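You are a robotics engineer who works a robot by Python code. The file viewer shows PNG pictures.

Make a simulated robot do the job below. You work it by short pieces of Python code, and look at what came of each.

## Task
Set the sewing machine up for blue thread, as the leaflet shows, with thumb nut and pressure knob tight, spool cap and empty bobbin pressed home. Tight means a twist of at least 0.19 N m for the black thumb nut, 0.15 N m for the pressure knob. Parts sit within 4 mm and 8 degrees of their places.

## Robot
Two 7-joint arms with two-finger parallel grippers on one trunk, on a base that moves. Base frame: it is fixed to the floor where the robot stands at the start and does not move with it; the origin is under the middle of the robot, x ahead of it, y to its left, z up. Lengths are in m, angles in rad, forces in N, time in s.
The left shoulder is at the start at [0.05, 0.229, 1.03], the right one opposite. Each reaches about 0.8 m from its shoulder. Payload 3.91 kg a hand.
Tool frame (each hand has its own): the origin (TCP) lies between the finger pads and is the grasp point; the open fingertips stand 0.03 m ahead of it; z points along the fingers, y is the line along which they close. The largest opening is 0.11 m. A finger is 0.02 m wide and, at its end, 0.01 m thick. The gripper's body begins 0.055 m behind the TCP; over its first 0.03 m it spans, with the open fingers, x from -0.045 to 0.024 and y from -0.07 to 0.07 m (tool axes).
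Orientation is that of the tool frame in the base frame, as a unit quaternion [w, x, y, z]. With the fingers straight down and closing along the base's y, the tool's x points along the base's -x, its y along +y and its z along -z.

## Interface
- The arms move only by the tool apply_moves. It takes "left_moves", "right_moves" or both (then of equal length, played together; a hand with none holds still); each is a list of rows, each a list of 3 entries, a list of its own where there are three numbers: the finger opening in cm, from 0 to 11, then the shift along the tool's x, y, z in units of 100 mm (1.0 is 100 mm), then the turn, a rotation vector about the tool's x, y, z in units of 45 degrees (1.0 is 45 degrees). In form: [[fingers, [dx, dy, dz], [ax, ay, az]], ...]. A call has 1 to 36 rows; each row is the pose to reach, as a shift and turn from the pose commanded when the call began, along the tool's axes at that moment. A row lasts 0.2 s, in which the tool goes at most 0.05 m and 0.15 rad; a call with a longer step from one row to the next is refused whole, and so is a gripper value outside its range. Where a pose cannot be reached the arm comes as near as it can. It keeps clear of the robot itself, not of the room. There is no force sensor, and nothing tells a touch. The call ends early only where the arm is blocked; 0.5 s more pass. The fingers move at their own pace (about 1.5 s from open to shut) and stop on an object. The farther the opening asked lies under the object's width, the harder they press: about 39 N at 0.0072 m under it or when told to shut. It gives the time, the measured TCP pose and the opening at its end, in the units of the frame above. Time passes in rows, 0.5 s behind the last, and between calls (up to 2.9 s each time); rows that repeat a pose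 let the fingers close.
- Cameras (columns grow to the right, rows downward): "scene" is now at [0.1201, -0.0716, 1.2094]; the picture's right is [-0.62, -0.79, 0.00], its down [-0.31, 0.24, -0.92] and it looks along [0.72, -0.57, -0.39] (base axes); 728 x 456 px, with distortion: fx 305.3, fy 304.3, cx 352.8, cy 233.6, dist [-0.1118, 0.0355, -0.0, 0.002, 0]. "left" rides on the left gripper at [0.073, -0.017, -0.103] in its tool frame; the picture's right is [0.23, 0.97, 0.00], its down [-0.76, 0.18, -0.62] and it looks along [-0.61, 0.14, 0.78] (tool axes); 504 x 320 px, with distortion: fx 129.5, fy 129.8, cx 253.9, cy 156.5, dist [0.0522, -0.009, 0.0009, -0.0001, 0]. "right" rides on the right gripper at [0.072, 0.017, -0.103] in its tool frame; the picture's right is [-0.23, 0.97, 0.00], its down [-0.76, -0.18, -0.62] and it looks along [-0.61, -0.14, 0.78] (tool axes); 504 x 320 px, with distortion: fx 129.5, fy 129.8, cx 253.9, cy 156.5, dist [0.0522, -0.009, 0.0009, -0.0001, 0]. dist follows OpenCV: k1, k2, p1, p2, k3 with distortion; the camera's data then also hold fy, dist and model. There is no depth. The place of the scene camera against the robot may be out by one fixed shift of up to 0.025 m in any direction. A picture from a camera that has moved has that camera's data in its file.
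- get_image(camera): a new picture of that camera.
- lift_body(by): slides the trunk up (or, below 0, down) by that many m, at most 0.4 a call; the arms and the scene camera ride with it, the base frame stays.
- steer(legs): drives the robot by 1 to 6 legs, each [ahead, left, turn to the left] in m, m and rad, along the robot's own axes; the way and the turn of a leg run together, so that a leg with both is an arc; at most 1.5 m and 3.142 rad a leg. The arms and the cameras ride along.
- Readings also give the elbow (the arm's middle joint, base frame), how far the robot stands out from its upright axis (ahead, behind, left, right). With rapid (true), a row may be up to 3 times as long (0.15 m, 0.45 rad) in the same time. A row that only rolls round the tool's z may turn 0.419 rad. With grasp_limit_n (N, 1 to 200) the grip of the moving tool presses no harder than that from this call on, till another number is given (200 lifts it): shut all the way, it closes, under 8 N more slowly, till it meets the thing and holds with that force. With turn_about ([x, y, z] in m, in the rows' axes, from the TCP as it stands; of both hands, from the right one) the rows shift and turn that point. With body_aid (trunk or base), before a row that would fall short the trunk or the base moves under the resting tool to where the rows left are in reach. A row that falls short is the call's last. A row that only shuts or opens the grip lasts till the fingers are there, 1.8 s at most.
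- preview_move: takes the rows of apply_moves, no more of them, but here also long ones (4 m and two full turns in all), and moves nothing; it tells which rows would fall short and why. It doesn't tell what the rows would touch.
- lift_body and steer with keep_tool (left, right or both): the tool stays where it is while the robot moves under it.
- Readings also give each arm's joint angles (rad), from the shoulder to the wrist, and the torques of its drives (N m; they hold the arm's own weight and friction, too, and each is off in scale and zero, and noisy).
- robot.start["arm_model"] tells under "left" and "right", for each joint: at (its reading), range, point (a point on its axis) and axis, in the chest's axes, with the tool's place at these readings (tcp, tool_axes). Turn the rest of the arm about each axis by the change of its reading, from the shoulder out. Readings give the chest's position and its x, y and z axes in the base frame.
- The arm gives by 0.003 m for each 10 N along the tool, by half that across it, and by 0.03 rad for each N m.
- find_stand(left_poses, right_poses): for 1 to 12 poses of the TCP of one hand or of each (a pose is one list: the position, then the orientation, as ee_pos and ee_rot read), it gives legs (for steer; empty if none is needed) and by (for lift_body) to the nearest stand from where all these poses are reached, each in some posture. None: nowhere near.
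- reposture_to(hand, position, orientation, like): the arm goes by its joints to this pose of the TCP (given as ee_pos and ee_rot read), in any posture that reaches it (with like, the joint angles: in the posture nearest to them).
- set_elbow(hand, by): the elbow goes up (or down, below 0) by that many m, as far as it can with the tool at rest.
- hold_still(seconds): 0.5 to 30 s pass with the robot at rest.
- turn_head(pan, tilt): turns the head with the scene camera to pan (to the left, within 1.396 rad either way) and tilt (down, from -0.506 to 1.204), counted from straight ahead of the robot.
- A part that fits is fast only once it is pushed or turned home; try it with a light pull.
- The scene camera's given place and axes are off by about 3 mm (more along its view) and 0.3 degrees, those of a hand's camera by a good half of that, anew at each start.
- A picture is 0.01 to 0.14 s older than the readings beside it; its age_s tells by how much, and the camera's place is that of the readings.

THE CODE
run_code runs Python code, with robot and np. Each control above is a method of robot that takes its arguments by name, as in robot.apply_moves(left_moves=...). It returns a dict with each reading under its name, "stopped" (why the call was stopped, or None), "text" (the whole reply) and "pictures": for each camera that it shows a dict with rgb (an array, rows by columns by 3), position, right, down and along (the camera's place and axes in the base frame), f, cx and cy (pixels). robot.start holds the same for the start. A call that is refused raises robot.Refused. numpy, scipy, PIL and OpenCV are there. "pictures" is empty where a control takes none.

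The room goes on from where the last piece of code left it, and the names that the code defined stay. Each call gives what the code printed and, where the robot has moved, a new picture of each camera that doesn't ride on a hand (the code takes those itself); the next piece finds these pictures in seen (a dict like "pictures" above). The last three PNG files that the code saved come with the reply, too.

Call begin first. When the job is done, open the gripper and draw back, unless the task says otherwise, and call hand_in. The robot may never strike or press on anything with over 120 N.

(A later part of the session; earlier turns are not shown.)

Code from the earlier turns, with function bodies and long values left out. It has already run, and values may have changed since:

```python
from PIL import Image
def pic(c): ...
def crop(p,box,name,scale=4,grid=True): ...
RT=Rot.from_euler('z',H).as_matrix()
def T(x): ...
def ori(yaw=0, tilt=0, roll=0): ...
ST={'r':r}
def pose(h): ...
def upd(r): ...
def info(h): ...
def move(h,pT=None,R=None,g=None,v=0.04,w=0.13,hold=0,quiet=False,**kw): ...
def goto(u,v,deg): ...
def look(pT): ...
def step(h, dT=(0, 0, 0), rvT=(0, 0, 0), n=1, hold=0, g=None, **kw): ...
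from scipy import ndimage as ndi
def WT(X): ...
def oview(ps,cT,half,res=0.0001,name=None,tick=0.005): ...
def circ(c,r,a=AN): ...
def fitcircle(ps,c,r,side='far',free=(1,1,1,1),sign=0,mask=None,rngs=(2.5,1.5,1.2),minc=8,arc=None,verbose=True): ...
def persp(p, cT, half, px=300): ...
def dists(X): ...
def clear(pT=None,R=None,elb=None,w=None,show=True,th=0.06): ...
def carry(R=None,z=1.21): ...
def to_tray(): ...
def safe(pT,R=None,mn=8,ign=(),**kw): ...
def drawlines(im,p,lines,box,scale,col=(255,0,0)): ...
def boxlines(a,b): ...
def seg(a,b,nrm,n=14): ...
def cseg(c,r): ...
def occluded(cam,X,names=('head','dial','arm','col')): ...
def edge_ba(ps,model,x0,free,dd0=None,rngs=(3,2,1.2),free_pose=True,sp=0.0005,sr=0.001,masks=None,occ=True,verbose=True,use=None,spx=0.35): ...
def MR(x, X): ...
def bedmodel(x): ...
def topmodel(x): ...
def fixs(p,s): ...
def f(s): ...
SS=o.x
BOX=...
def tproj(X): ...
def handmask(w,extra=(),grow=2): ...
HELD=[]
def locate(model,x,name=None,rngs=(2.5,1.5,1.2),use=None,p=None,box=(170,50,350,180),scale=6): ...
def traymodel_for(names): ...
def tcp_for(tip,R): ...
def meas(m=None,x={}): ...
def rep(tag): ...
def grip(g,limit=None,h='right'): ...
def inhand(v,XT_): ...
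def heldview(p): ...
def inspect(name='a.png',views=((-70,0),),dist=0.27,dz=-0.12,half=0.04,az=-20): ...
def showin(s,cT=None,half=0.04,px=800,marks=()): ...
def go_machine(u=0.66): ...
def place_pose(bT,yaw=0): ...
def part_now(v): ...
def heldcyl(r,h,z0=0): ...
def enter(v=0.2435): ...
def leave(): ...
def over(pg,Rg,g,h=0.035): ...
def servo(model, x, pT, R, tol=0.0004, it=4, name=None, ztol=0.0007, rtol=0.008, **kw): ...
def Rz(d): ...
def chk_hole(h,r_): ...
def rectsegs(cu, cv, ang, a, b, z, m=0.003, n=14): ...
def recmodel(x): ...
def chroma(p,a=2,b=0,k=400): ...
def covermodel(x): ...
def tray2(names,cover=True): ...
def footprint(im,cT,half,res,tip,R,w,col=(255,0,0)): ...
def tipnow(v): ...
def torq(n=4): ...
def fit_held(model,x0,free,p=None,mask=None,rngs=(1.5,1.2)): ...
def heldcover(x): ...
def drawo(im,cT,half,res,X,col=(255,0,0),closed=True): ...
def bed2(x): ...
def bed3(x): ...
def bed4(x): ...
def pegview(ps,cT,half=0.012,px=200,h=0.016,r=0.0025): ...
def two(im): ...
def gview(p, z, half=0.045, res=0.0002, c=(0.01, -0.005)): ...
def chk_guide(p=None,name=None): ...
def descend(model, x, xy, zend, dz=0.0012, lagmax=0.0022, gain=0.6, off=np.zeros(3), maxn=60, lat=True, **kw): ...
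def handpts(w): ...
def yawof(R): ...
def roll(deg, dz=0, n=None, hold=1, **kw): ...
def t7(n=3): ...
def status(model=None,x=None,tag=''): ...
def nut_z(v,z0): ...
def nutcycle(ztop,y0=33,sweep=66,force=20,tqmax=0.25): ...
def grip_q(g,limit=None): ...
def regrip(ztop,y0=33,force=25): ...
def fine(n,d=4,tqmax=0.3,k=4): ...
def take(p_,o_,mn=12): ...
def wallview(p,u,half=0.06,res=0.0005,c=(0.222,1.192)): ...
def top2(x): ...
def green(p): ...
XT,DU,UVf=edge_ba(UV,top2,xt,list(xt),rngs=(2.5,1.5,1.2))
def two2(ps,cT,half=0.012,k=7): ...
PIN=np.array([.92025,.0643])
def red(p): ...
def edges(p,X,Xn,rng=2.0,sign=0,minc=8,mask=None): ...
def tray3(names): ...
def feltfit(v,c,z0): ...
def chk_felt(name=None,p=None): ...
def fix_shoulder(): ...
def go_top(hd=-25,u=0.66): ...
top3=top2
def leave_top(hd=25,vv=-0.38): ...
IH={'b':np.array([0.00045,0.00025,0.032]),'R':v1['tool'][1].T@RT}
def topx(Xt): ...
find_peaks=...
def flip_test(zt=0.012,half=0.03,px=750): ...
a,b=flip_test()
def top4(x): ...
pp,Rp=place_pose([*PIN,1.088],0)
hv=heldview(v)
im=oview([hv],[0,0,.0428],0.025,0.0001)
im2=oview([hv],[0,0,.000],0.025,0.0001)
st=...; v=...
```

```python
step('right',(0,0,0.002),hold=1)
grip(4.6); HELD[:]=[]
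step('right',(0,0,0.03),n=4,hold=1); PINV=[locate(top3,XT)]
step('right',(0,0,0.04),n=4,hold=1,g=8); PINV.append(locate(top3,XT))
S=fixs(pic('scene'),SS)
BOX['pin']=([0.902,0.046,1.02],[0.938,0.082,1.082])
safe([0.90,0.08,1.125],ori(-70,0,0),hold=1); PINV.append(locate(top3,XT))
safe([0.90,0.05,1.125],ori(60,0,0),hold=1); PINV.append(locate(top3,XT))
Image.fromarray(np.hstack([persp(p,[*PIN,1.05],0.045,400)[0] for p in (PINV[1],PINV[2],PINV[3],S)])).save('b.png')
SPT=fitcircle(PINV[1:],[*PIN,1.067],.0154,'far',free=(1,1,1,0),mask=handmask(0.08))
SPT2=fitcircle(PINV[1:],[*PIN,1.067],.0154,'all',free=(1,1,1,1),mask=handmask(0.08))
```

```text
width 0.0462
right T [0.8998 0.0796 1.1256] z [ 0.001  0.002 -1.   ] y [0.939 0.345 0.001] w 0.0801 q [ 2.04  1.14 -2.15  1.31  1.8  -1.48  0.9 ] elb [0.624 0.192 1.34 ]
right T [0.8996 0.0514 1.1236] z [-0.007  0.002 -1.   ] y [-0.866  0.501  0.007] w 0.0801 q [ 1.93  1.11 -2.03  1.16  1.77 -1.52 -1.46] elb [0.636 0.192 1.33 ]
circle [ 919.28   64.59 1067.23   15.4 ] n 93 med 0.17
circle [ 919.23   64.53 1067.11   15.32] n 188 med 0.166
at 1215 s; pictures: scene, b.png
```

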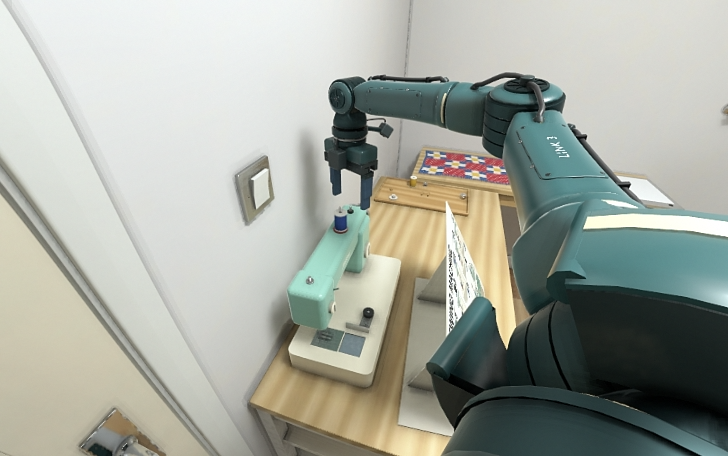

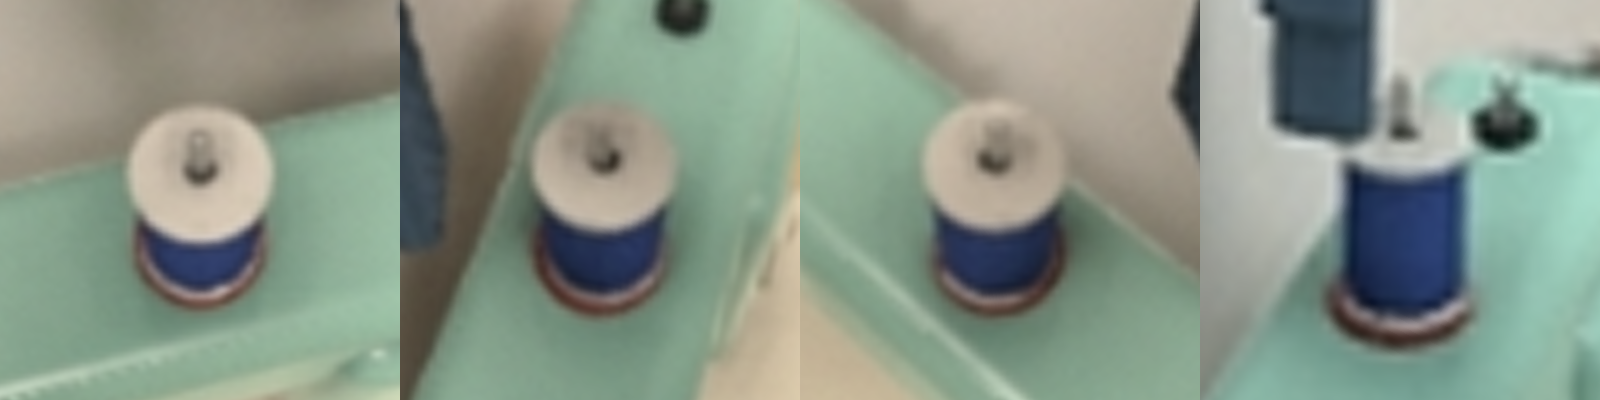

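```python
leave_top(hd=40,vv=-0.40)
Rg=ori(0,0,0)
tip=np.array([.88767,-.5143,0.8082]); pg=tcp_for(tip,Rg)
move('right',[0.76,-0.54,1.05],Rg,g=2.3,quiet=True)
upd(robot.lift_body(by=-0.12))
move('right',pg+[0,0,0.03],Rg,hold=1)
tm=tray3(['cap','ebob'])
v=servo(tm,{},pg+[0,0,0.014],Rg,name='a.png',tol=0.0004,rtol=0.005,it=4)
```

```text
clear mm {}
body (array([0.656, 0.761]), np.float64(-24.4), 1.2833) [0.409, 0.295, 0.438, 0.594]
body (array([0.116, 0.757]), np.float64(26.2), 1.2829) [0.409, 0.295, 0.438, 0.594]
body (array([ 0.111, -0.402]), np.float64(40.1), 1.2831) [0.409, 0.295, 0.438, 0.594]
body (array([ 0.15 , -0.407]), np.float64(39.7), 1.2829) [0.41, 0.295, 0.438, 0.595]
right T [ 0.6719 -0.4608  1.211 ] z [-0.004 -0.    -1.   ] y [-0.698  0.716  0.003] w 0.0801 q [ 2.28  1.39 -1.95  1.99  1.82 -1.81  0.53] elb [ 0.575 -0.736  1.327]
right T [ 0.8879 -0.5144  0.8669] z [-0.002 -0.002 -1.   ] y [-0.002  1.    -0.002] w 0.0234 q [ 1.36  0.93 -2.04  0.72  1.99 -1.07  0.41] elb [ 0.635 -0.602  1.196]
 err mm [  0.29  -1.74 -13.94] mrad [ 2.4 -4.2 -2.2] corr [-0.5  0.9 -0.7]
 err mm [0.51 1.21 0.58] mrad [ 1.5 -2.4 -2.9] corr [ 0.8 -0.2 -0.3]
 err mm [0.05 0.42 0.66] mrad [ 2.  -1.2 -2.4] corr [-0.   0.6 -0.3]
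 err mm [ 0.16  0.33 -0.31] mrad [ 2.8 -1.8 -2.4] corr [0.4 1.1 0.1]
at 1243 s; pictures: scene, a.png
```

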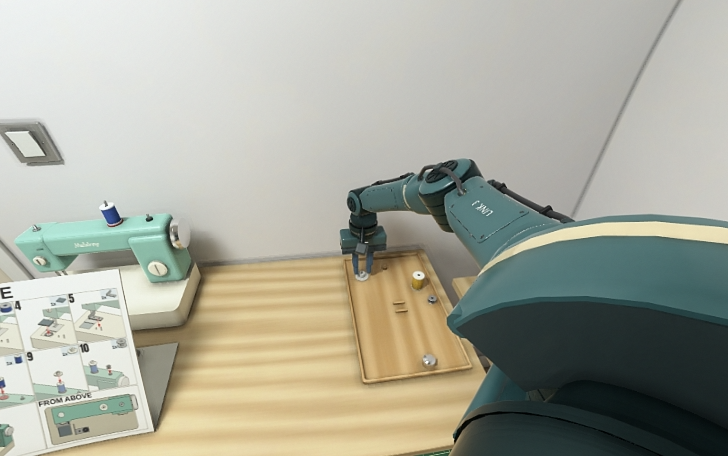

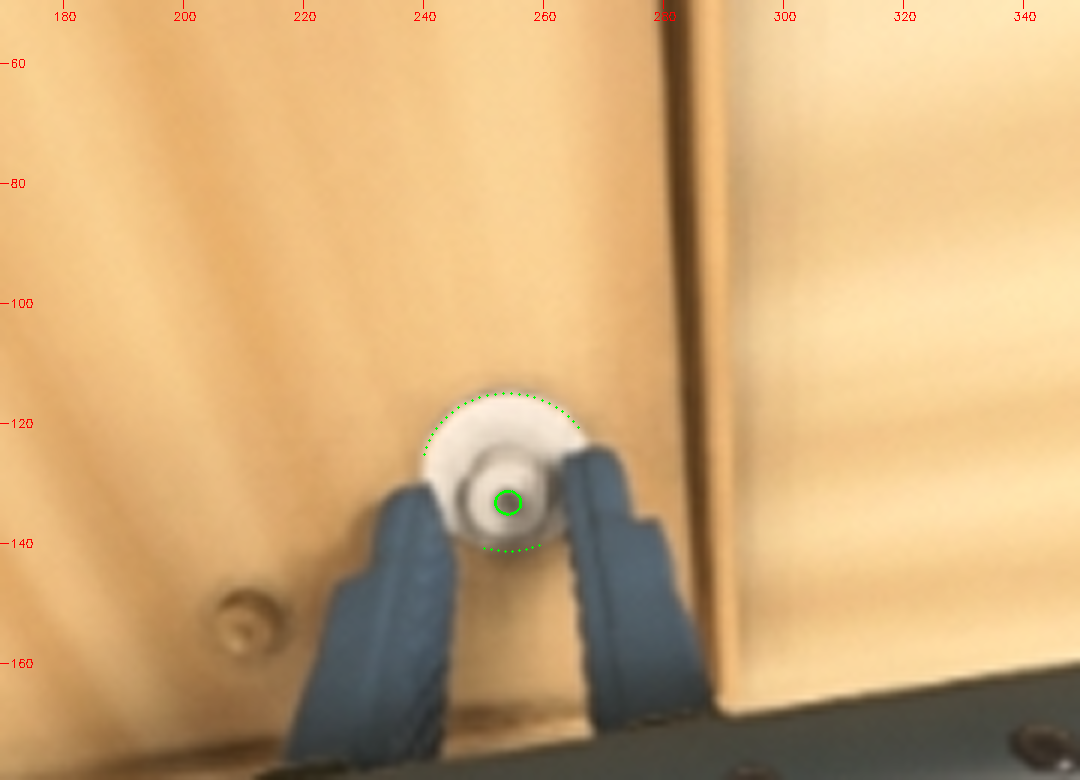

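```python
IH={'b':np.array([0,0,0.03]),'R':np.eye(3)}
v,st=descend(tm,{},tip[:2],0.8092,dz=0.003,lagmax=0.003)
v=servo(tm,{},pg+[0,0,0.0005],Rg,tol=0.0003,it=6,rtol=0.005,ztol=0.0006)
print('tip',(tipnow(v)*1000).round(2))
grip(0,25)
v1=locate(tm,{},name='a.png'); print((tipnow(v1)*1000).round(2),(tip*1000).round(2))
IH={'b':inhand(v1,[.88767,-.5143,.805]),'R':v1['tool'][1].T@RT}; print(IH['b']*1000)
step('right',(0,0,0.04),n=6,hold=1); chk_hole(.013,.00254)
move('right',[0.78,-0.54,1.0],Rg,quiet=True)
upd(robot.lift_body(by=0.12))
carry(ori(25,0,0)); goto(0.13,-0.39,25); info('right')
I1=inspect(views=((0,0),(-88,0)),dz=-0.07)
a,b=flip_test(zt=0.025,half=0.025,px=500)
Image.fromarray(np.hstack([showin(I1[0],half=0.025,px=500),a,b])).save('b.png'); chk_hole(.013,.00254)
```

```text
822.5(0.2,0.4|0.0) 819.3(0.1,0.3|-0.1) 816.4(0.1,-0.0|-0.1) 813.0(0.5,0.7|-0.5) 810.7(0.1,-0.8|0.2) 809.7(-0.2,0.7|0.8)
 err mm [-0.21  0.69 -0.98] mrad [ 1.7 -1.8 -2.4] corr [0.1 1.1 0.1]
 err mm [ 0.7  -0.09  0.09] mrad [ 2.5 -1.4 -1.9] corr [-0.7  0.3 -0.7]
 err mm [ 0.12  0.37 -0.41] mrad [ 2.5 -1.3 -1.6] corr [-0.5  0.2 -0.6]
 err mm [ 0.21  0.51 -0.29] mrad [ 2.2 -1.7 -1.9] corr [0.4 1.  0. ]
 err mm [-0.04 -0.69  0.64] mrad [ 1.7 -1.6 -1.9] corr [-0.7  0.1  0.3]
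 err mm [-0.76  0.35 -0.45] mrad [ 2.1 -1.4 -2.1] corr [-0.5  1.1 -0.5]
tip [ 888.43 -514.64  809.15]
width 0.015
[ 888.24 -515.04  809.34] [ 887.67 -514.3   808.2 ]
[ 0.57546092  0.73923747 34.33649061]
circle [-0.06 -0.26 13.    2.54] n 57 med 0.186
off by 0.0036 0.009
right T [ 0.6674 -0.4645  1.2083] z [ 0.009 -0.001 -1.   ] y [-0.421  0.907 -0.004] w 0.015 q [ 2.1   1.42 -1.75  2.02  1.79 -1.84  0.89] elb [ 0.575 -0.738  1.316]
body (array([ 0.129, -0.39 ]), np.float64(25.4), 1.2835) [0.403, 0.295, 0.438, 0.595]
right T [ 0.6143 -0.5749  1.2086] z [ 0.006 -0.    -1.   ] y [-0.178  0.984 -0.002] w 0.015 q [ 2.1   1.42 -1.75  2.02  1.79 -1.84  0.88] elb [ 0.456 -0.82   1.313]
[2.635, 0.435, -2.037, 1.48, 2.485, -1.756, 2.789] [2.37, 0.503, -1.639, 1.482, 2.267, -1.93, -0.162] [ 0.  -0.4 -0.1]
elev 16.2 dist 0.264
circle [ 0.15 -0.33 13.    2.54] n 72 med 0.125
at 1269 s; pictures: scene, a.png, b.png
```

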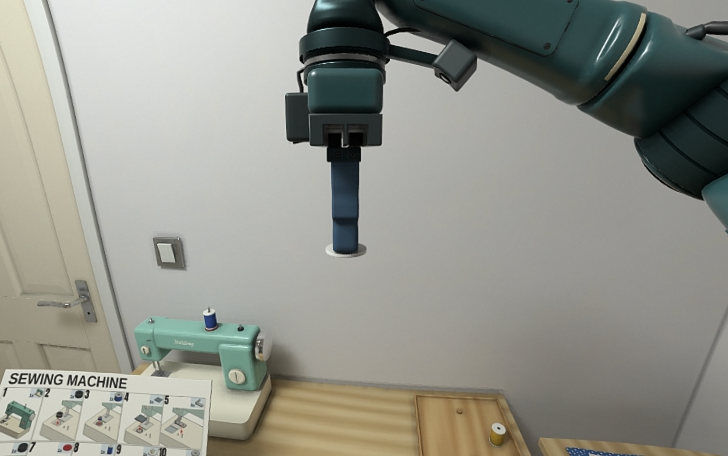

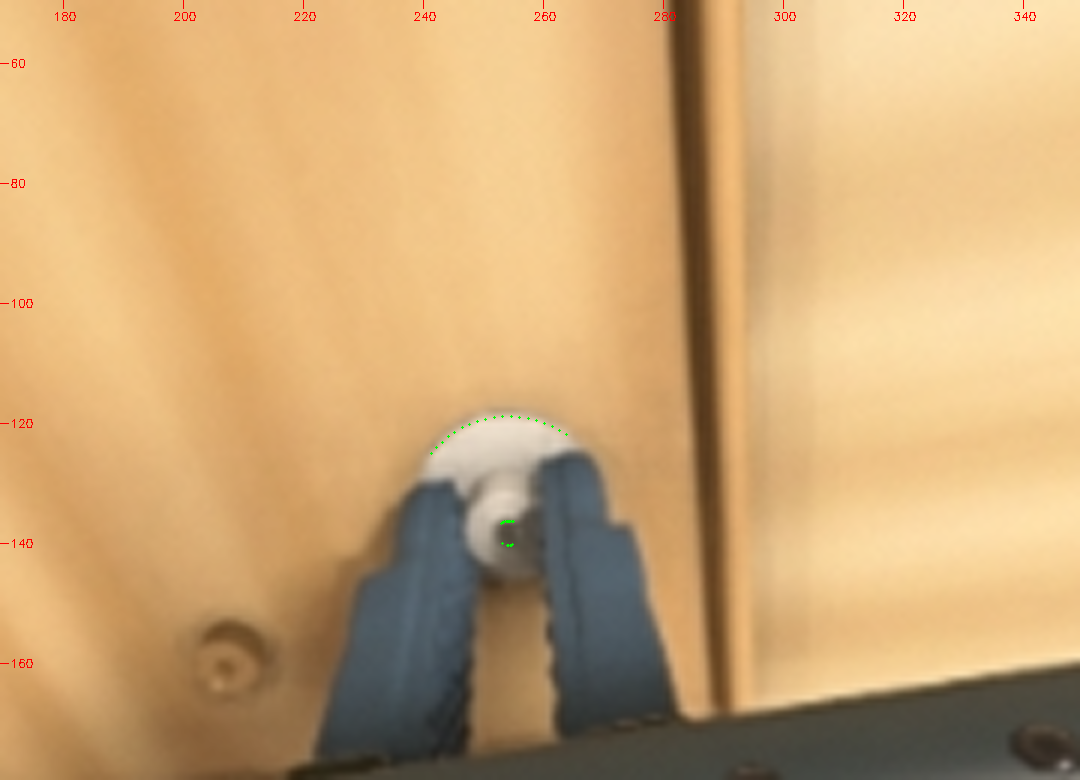

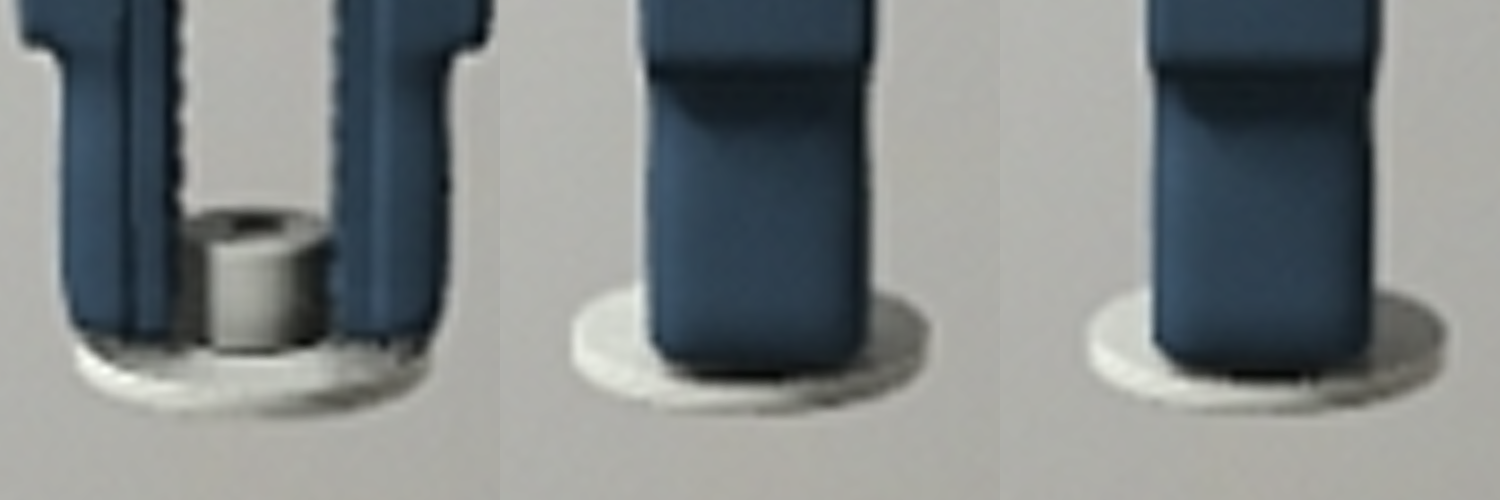

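```python
IH['b']=np.array([0.00055,0.00035,0.0343])
carry(ori(25,0,0)); go_top(); look([0.9,0.1,1.03])
HELD[:]=heldcyl(.0183,.013)
pp,Rp=place_pose([*PIN,1.087],0)
safe([0.88,0.10,1.17],Rp,quiet=True)
safe(pp+[0,0,0.01],Rp,hold=1);clear()
v=servo(top3,XT,pp,Rp,tol=0.0003,name='a.png',it=6,rtol=0.005)
print(part_now(v)); clear(); chk_hole(.013,.00254)
```

```text
right T [ 0.6186 -0.5743  1.2108] z [-0.002 -0.001 -1.   ] y [-0.423  0.906  0.   ] w 0.015 q [ 2.33  1.39 -2.01  2.    1.82 -1.8   0.61] elb [ 0.457 -0.816  1.33 ]
body (array([ 0.112, -0.365]), np.float64(25.3), 1.2833) [0.408, 0.295, 0.439, 0.594]
body (array([0.129, 0.756]), np.float64(-26.4), 1.2835) [0.408, 0.295, 0.438, 0.595]
body (array([0.668, 0.745]), np.float64(-25.2), 1.2827) [0.407, 0.295, 0.438, 0.595]
body (array([0.661, 0.726]), np.float64(-25.4), 1.2837) [0.408, 0.295, 0.438, 0.595]
right T [0.8228 0.2272 1.2092] z [ 0.     0.004 -1.   ] y [0.428 0.904 0.004] w 0.015 q [ 2.33  1.39 -2.01  2.    1.82 -1.8   0.61] elb [0.536 0.199 1.33 ]
clear mm {}
off by 0.0032 0.005
right T [0.92   0.0629 1.1318] z [ 0.007 -0.005 -1.   ] y [ 0.009  1.    -0.005] w 0.015 q [ 1.94  1.03 -2.05  1.14  1.81 -1.49 -0.38] elb [0.65  0.195 1.336]
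clear mm {'wall': 34, 'pin': 55}
 err mm [ 0.41 -0.   -9.52] mrad [3.3 5.8 0.9] corr [ 1.4  1.8 -0.1]
 err mm [ 1.5  -0.11  0.14] mrad [3.3 5.2 0.8] corr [ 0.7 -0.  -0.3]
 err mm [ 0.38 -0.33  0.22] mrad [-3.  -5.   0.7] corr [ 0.2  0.  -0.1]
 err mm [-1.07 -0.58  0.58] mrad [-3.8 -6.   0.9] corr [1.  0.4 0.1]
 err mm [ 0.46 -0.25  0.37] mrad [3.  6.3 1.3] corr [ 0.2  0.1 -0.3]
 err mm [ 0.16 -0.28  0.29] mrad [2.7 5.9 1.1] corr [ 0.2  0.1 -0.3]
(array([0.92009756, 0.06457818, 1.08670411]), array([-0.00594046,  0.00266564,  0.9999788 ]))
clear mm {'wall': 34, 'pin': 44}
circle [-0.24 -0.19 13.    2.54] n 72 med 0.309
at 1295 s; pictures: scene, a.png
```

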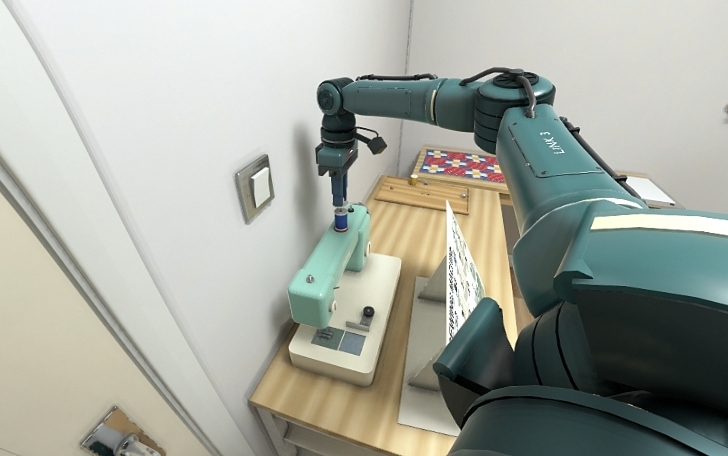

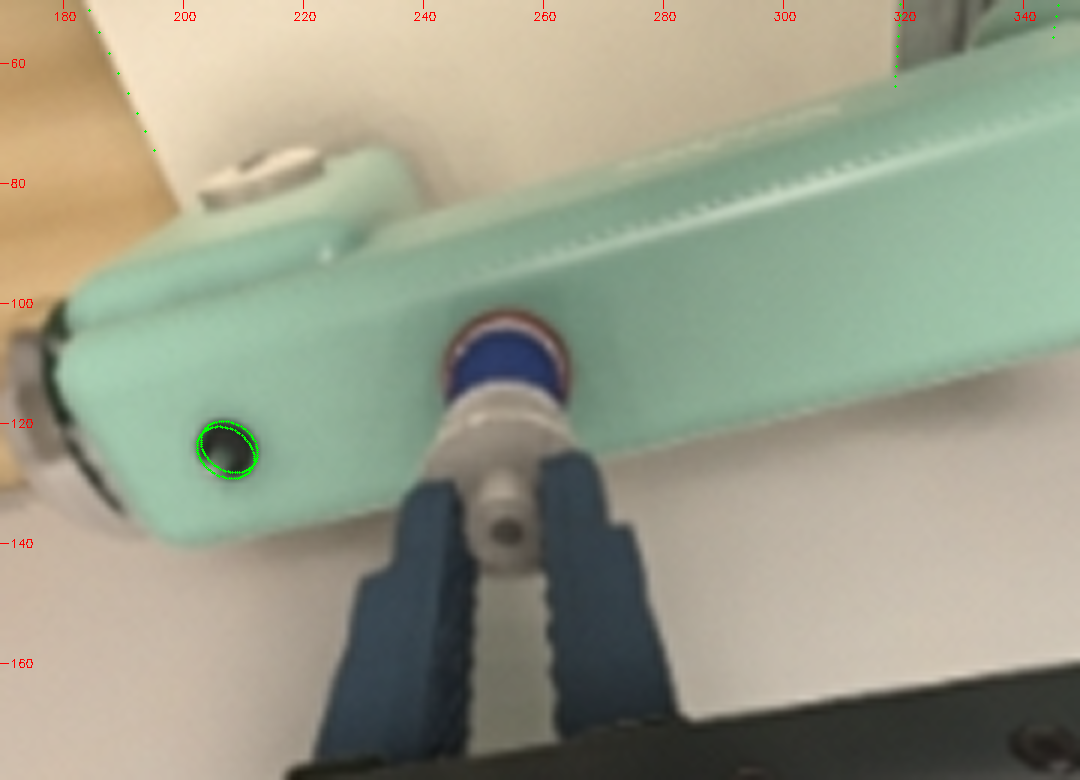

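```python
import inspect as _insp
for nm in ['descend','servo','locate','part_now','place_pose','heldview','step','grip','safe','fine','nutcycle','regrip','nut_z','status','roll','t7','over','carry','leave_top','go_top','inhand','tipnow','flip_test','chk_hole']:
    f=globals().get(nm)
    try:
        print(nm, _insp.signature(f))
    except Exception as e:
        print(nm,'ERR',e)
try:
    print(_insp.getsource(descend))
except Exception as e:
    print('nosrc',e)
print(IH, HELD, XT, PIN)
info()
```

```text
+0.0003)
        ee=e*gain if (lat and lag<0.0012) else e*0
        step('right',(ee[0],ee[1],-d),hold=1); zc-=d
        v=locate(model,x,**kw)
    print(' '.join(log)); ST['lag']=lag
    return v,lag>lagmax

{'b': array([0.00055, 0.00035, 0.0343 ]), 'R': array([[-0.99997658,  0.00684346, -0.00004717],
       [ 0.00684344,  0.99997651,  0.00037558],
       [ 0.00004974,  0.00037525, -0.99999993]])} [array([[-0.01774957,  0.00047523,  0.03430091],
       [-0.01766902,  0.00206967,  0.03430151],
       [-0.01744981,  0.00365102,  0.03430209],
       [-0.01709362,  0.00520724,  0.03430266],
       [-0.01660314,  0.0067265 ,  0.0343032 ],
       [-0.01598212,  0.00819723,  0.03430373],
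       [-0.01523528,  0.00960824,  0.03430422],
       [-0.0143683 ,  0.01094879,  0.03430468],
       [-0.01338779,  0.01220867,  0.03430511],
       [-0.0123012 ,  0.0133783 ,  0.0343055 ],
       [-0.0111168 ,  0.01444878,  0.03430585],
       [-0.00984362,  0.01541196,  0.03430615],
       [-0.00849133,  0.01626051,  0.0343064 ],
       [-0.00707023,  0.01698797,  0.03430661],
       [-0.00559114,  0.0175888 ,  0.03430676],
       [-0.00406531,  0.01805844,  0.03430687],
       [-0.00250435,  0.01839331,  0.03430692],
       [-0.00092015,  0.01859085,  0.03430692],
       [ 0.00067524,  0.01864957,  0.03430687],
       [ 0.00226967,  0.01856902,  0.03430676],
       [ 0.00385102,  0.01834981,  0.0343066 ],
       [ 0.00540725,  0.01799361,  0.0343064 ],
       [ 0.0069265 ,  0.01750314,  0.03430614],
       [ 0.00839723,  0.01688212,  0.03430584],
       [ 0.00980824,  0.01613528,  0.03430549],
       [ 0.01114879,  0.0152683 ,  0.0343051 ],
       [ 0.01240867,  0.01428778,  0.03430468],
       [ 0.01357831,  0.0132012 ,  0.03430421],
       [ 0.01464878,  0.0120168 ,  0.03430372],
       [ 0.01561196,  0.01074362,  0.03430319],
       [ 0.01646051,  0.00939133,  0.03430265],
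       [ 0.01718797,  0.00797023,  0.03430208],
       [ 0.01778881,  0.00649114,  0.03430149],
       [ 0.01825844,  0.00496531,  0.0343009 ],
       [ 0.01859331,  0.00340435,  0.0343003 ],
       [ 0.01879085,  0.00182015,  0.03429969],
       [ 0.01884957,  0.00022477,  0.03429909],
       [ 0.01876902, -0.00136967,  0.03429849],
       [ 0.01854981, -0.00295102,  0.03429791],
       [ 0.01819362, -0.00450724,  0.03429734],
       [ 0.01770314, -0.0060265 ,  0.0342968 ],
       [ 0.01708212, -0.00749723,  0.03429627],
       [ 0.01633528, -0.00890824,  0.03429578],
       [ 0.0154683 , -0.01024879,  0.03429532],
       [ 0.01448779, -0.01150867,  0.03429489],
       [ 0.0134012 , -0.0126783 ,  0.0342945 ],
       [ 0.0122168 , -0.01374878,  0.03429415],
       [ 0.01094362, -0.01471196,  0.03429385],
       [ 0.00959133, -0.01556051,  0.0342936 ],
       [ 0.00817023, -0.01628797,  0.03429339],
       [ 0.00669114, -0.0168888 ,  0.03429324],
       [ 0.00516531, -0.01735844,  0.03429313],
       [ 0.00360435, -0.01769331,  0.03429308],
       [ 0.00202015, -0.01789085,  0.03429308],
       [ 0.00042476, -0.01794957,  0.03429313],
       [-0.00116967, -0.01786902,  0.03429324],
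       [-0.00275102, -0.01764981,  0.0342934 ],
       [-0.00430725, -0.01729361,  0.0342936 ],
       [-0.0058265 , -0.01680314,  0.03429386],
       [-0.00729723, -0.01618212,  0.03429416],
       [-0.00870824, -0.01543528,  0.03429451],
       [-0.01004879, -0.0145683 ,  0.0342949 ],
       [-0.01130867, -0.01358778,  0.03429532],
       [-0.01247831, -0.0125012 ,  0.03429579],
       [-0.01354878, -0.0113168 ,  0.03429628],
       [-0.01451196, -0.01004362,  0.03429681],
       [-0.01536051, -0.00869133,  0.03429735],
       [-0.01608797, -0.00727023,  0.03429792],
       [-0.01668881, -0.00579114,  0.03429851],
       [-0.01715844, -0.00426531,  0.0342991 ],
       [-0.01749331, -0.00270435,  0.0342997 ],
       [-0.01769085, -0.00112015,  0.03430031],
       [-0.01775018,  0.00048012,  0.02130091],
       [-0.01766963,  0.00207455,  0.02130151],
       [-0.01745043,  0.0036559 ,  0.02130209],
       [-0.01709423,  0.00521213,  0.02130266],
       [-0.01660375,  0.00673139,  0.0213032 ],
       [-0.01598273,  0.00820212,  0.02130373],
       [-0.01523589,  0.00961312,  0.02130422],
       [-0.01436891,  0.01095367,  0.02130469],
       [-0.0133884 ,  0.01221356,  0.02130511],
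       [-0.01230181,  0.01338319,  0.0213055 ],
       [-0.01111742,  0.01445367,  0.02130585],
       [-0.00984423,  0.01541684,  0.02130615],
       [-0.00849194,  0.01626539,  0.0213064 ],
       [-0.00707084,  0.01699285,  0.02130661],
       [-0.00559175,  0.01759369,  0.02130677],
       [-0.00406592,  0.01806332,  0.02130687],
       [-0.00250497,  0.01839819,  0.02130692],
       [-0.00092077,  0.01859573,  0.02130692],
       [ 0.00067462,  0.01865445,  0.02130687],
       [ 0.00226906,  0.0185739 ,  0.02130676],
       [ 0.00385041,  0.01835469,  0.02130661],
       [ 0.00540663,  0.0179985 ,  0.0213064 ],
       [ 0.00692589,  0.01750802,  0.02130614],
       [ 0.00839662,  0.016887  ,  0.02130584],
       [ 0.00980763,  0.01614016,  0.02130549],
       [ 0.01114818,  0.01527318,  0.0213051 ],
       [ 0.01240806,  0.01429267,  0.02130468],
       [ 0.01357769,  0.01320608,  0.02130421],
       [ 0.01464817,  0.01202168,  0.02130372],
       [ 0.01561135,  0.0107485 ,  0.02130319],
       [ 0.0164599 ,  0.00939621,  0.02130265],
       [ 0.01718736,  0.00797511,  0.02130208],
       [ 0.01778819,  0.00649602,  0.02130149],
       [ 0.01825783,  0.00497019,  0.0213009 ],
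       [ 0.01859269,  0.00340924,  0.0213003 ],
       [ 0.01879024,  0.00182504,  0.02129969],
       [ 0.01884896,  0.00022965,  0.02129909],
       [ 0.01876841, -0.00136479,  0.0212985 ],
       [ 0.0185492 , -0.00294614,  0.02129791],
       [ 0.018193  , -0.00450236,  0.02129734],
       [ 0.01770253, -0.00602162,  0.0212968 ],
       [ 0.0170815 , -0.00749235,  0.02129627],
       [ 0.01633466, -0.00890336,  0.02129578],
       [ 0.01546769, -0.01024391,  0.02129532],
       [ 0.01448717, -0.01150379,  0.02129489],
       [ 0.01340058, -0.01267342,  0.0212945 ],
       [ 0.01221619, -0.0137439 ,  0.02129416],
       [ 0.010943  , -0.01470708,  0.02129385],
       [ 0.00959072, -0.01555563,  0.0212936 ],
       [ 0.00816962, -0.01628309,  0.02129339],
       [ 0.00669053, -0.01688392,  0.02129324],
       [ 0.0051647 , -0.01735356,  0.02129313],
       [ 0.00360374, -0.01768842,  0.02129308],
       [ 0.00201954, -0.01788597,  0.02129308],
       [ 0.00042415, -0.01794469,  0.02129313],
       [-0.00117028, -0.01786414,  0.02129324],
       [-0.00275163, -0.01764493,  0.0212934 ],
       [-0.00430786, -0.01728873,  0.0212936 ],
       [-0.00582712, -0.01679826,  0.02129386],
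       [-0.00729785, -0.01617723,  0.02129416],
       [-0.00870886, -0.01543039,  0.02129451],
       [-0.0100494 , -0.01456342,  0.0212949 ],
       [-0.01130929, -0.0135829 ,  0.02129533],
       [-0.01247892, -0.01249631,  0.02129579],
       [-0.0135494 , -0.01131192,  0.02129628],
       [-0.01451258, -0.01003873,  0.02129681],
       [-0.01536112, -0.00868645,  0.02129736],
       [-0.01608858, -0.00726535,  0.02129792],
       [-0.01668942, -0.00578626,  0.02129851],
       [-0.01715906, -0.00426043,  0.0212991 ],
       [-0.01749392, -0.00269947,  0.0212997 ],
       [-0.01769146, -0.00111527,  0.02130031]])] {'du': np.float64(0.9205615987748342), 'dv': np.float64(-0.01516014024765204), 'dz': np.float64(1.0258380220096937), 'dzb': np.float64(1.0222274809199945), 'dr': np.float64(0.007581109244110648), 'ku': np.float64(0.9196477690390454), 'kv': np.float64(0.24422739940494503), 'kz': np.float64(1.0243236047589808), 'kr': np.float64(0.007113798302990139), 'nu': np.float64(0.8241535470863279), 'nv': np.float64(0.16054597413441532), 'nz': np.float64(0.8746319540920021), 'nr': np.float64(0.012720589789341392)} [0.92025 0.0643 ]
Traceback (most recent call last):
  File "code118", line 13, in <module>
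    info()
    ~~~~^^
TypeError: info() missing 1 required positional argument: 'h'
at 1295 s; pictures: none, as the robot has not moved
```

```python
v=locate(top3,XT,name='a.png'); b,ax=part_now(v); print((b*1000).round(1),ax.round(4),ST['r']['right_gripper_width'])
Image.fromarray(v['rgb']).resize((1512,960),Image.BICUBIC).save('b.png')
s=pic('scene'); Image.fromarray(s['rgb']).resize((1456,912),Image.BICUBIC).save('c.png')
```

```text
[ 920.1   64.5 1086.7] [-0.0057  0.0025  1.    ] 0.015
at 1295 s; pictures: a.png, b.png, c.png
```

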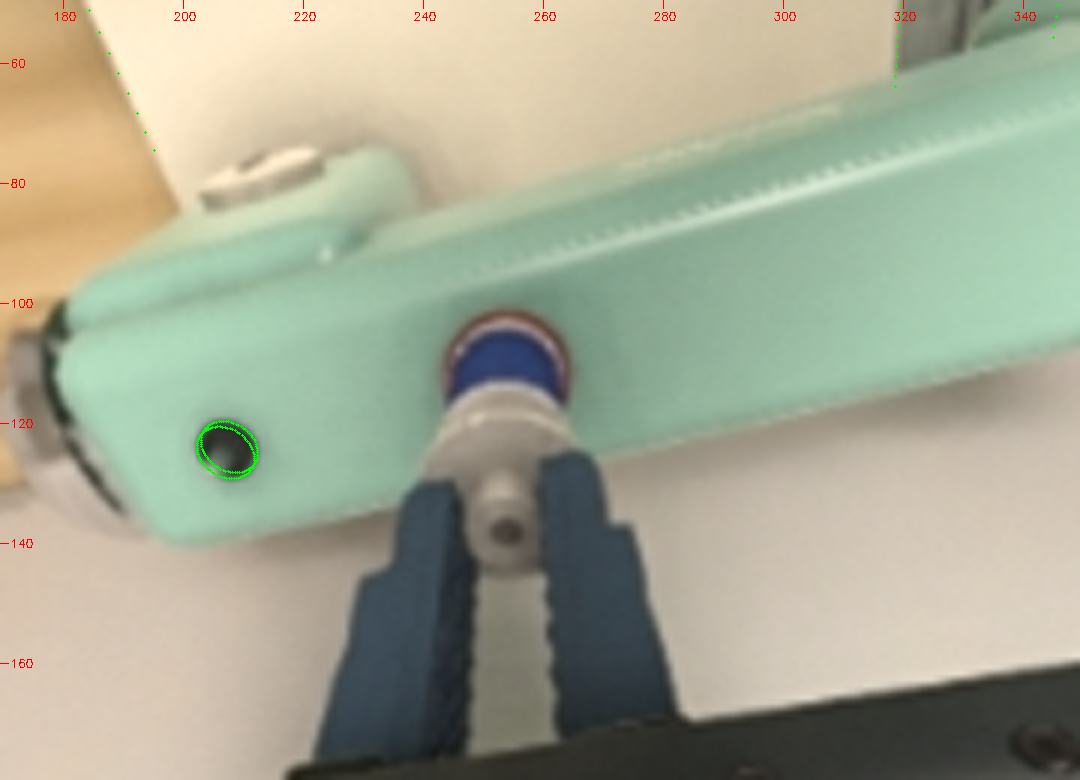

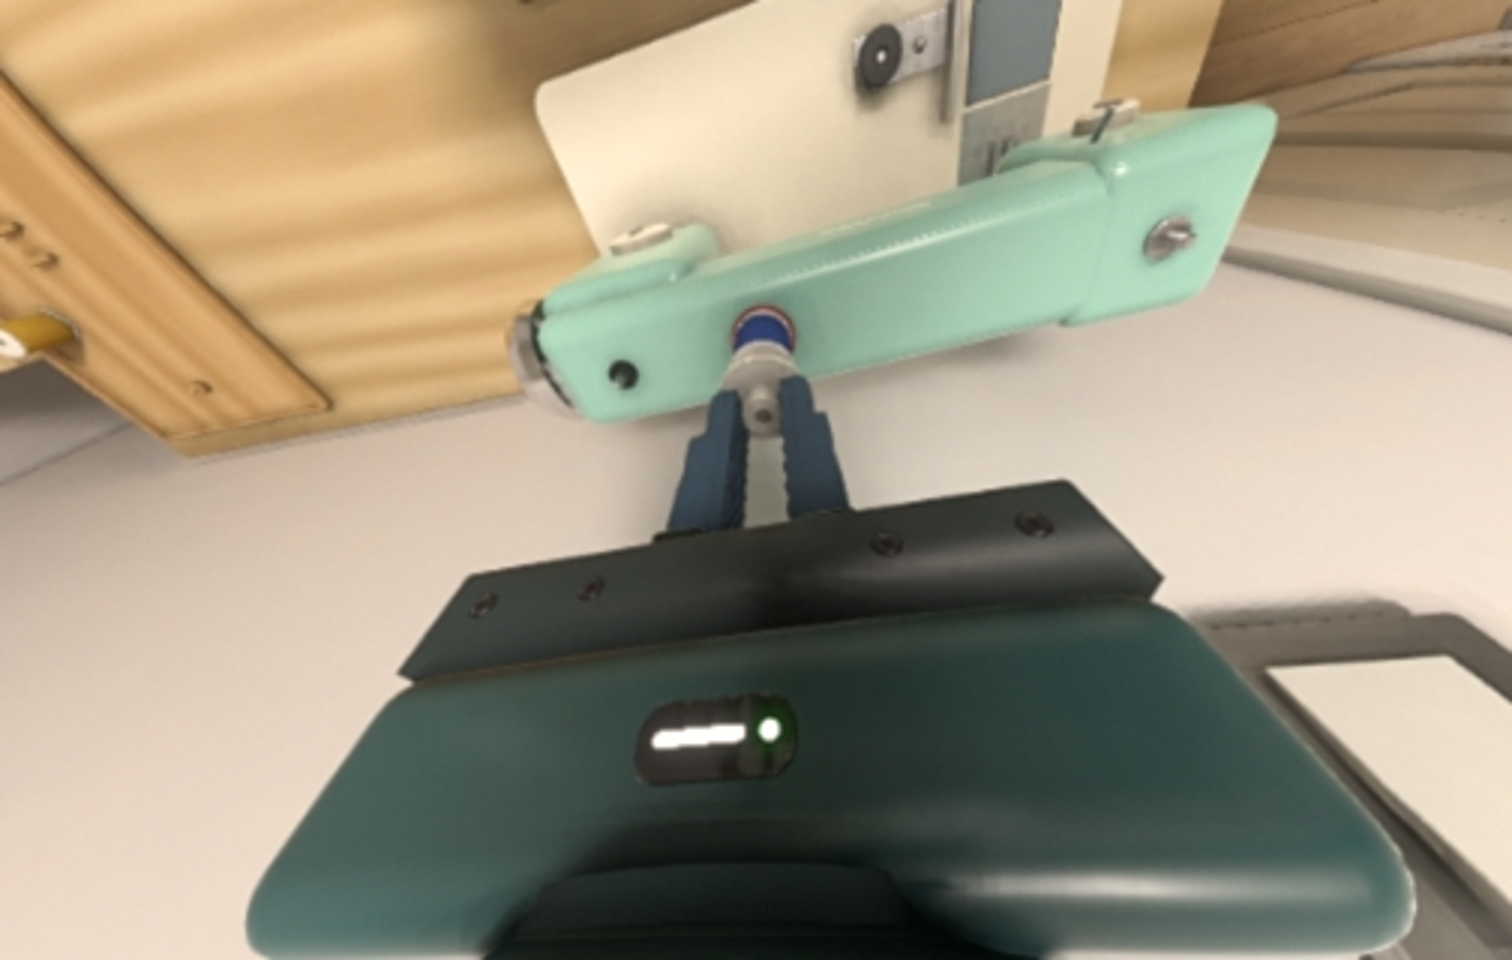

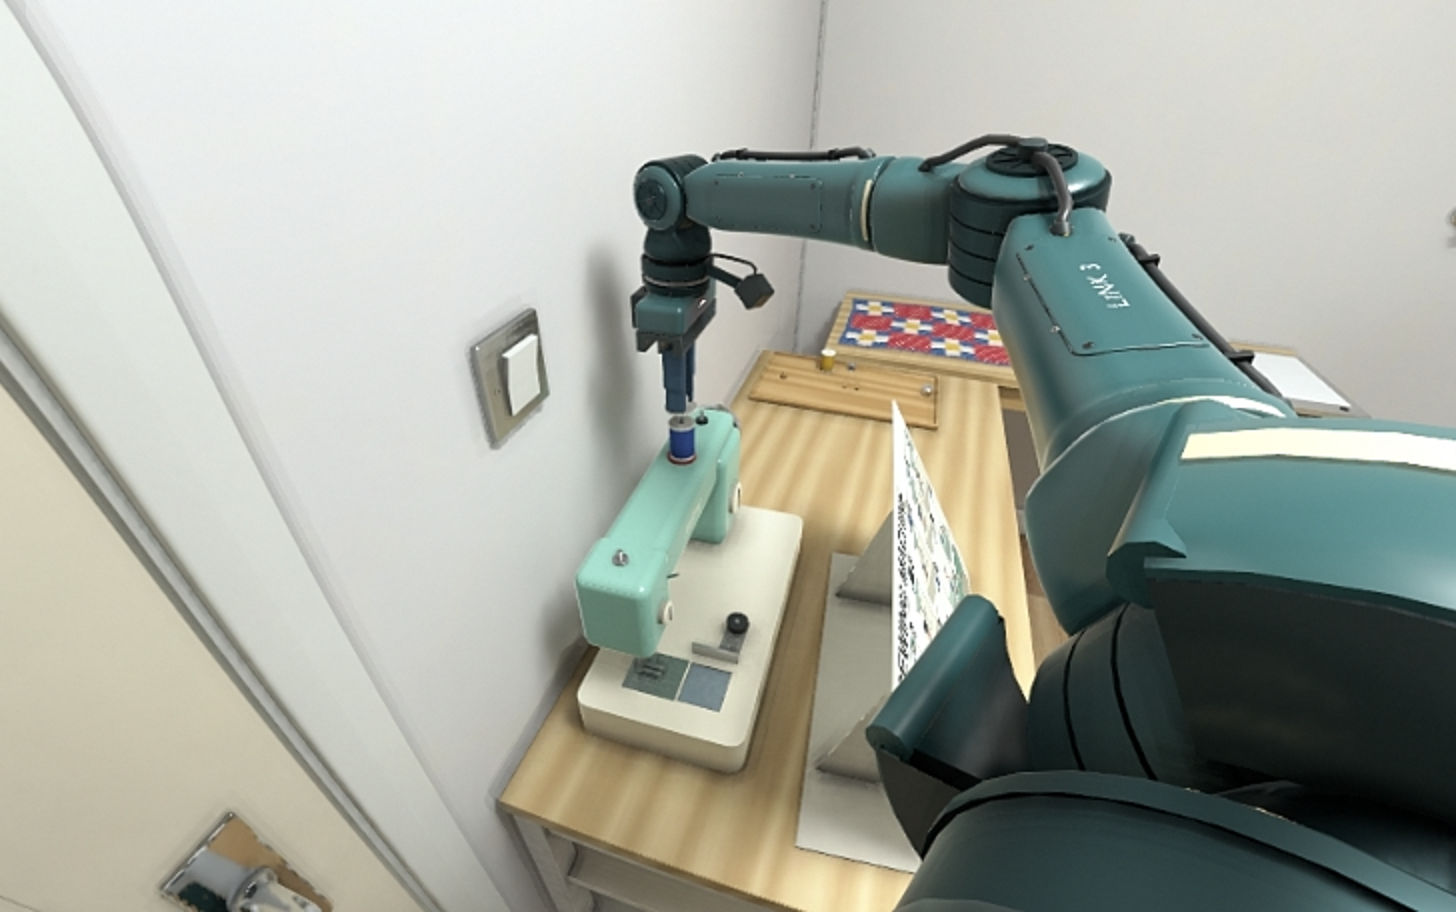

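```python
TQ0=np.array(ST['r']['right_joint torques']); print(TQ0)
v,st=descend(top3,XT,PIN,1.0672,dz=0.0012,lagmax=0.0026)
print(st,np.array(ST['r']['right_joint torques'])-TQ0, ST['r']['right_gripper_width'])
v=locate(top3,XT,name='a.png',box=(200,70,310,170),scale=9); print((part_now(v)[0]*1000).round(1))
```

```text
[12.97 -2.73  4.64 -2.1   0.02 -0.01  0.02]
1086.7(0.2,-0.3|0.0) 1086.7(-0.9,0.1|1.3) 1084.5(-1.2,-0.2|0.3) 1083.6(-0.1,-0.0|0.6) 1082.2(-0.2,0.3|0.3) 1081.1(-0.3,0.3|0.5) 1079.6(-0.0,-0.5|0.2) 1078.3(-0.3,-0.6|0.0) 1077.4(0.1,-0.0|0.3) 1076.9(0.1,-0.0|1.0) 1074.8(0.1,-0.1|0.2) 1074.8(0.1,-0.1|1.4) 1072.9(0.1,-0.0|0.7) 1072.3(0.1,0.0|1.2) 1071.2(0.1,0.1|1.4) 1069.2(0.0,0.1|0.5) 1069.0(-0.1,0.1|1.6) 1069.0(0.0,0.1|2.1)
False [-0.97  1.36 -0.78  0.28 -0.14 -0.43 -0.03] 0.015
[ 920.3   64.2 1068.9]
at 1304 s; pictures: scene, a.png
```

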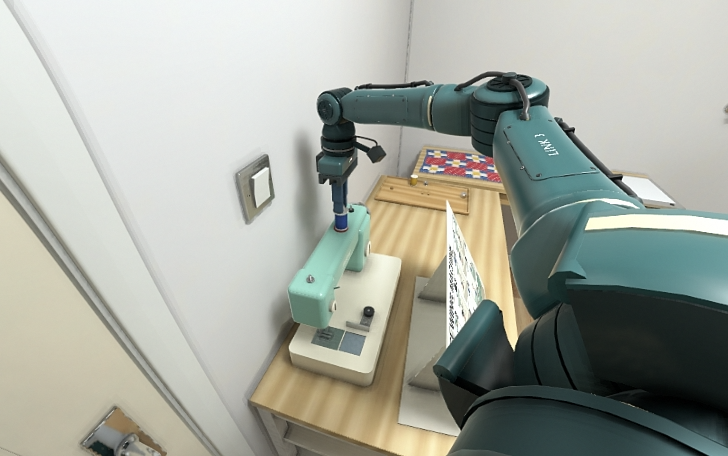

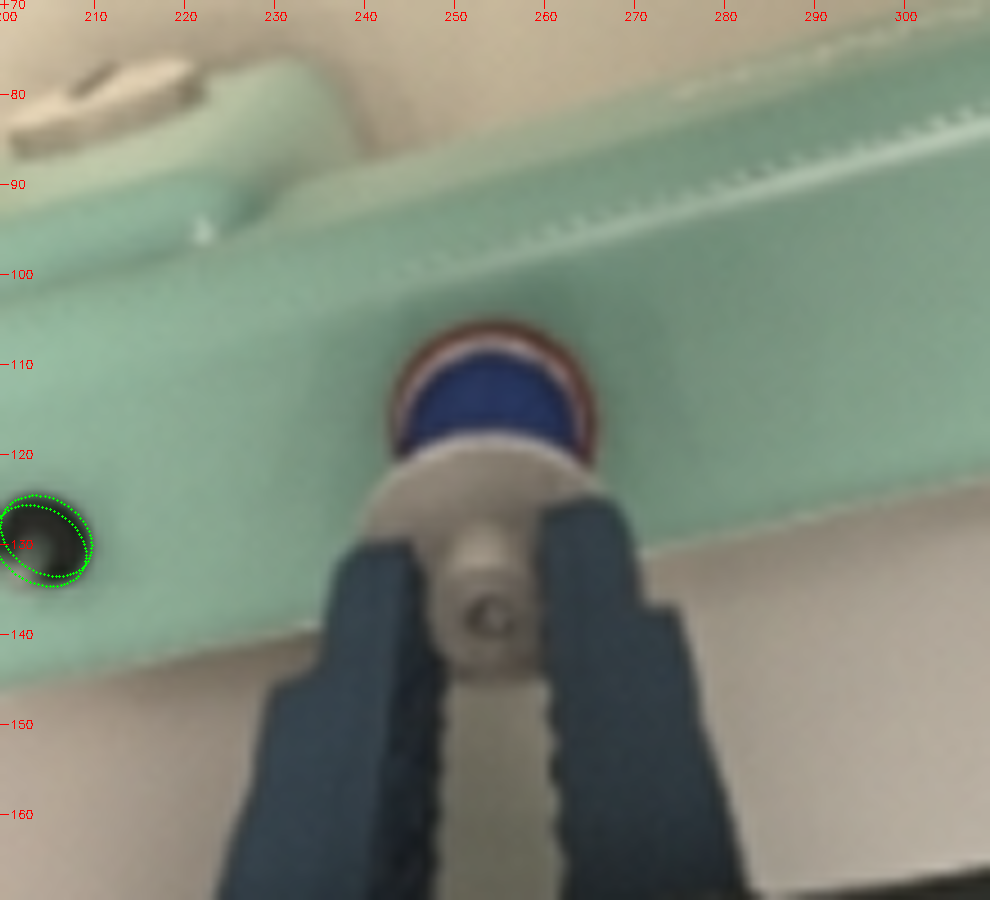

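```python
def press(model,x,n,dz=0.001,lag0=0.0,stop=None,**kw):
    v=locate(model,x,**kw); z0=part_now(v)[0][2]; zc=z0-lag0
    for k in range(n):
        step('right',(0,0,-dz),hold=1); zc-=dz
        v=locate(model,x,**kw); b=part_now(v)[0]
        print(k,(b*1000).round(1),'lag %.1f'%((b[2]-zc)*1000),(np.array(ST['r']['right_joint torques'])-TQ0).round(2),ST['r'].get('stopped'))
        if stop is not None and b[2]<stop: break
    ST['lag']=b[2]-zc
    return v
v=press(top3,XT,4,lag0=0.0021)
v=locate(top3,XT,name='a.png',box=(200,70,310,170),scale=9)
```

```text
0 [ 920.3   64.2 1068.8] lag 2.9 [-2.16  1.46 -1.4   0.27 -0.22 -0.56  0.02] None
1 [ 920.3   64.2 1068.7] lag 3.9 [-2.9   1.17 -1.69  0.38 -0.14 -0.57 -0.01] None
2 [ 920.3   64.3 1068.7] lag 4.9 [-4.03  1.21 -1.99  0.65 -0.08 -0.48 -0.03] None
3 [ 920.3   64.3 1068.6] lag 5.8 [-4.63  1.13 -2.47  0.74  0.01 -0.41  0.01] None
at 1306 s; pictures: scene, a.png
```

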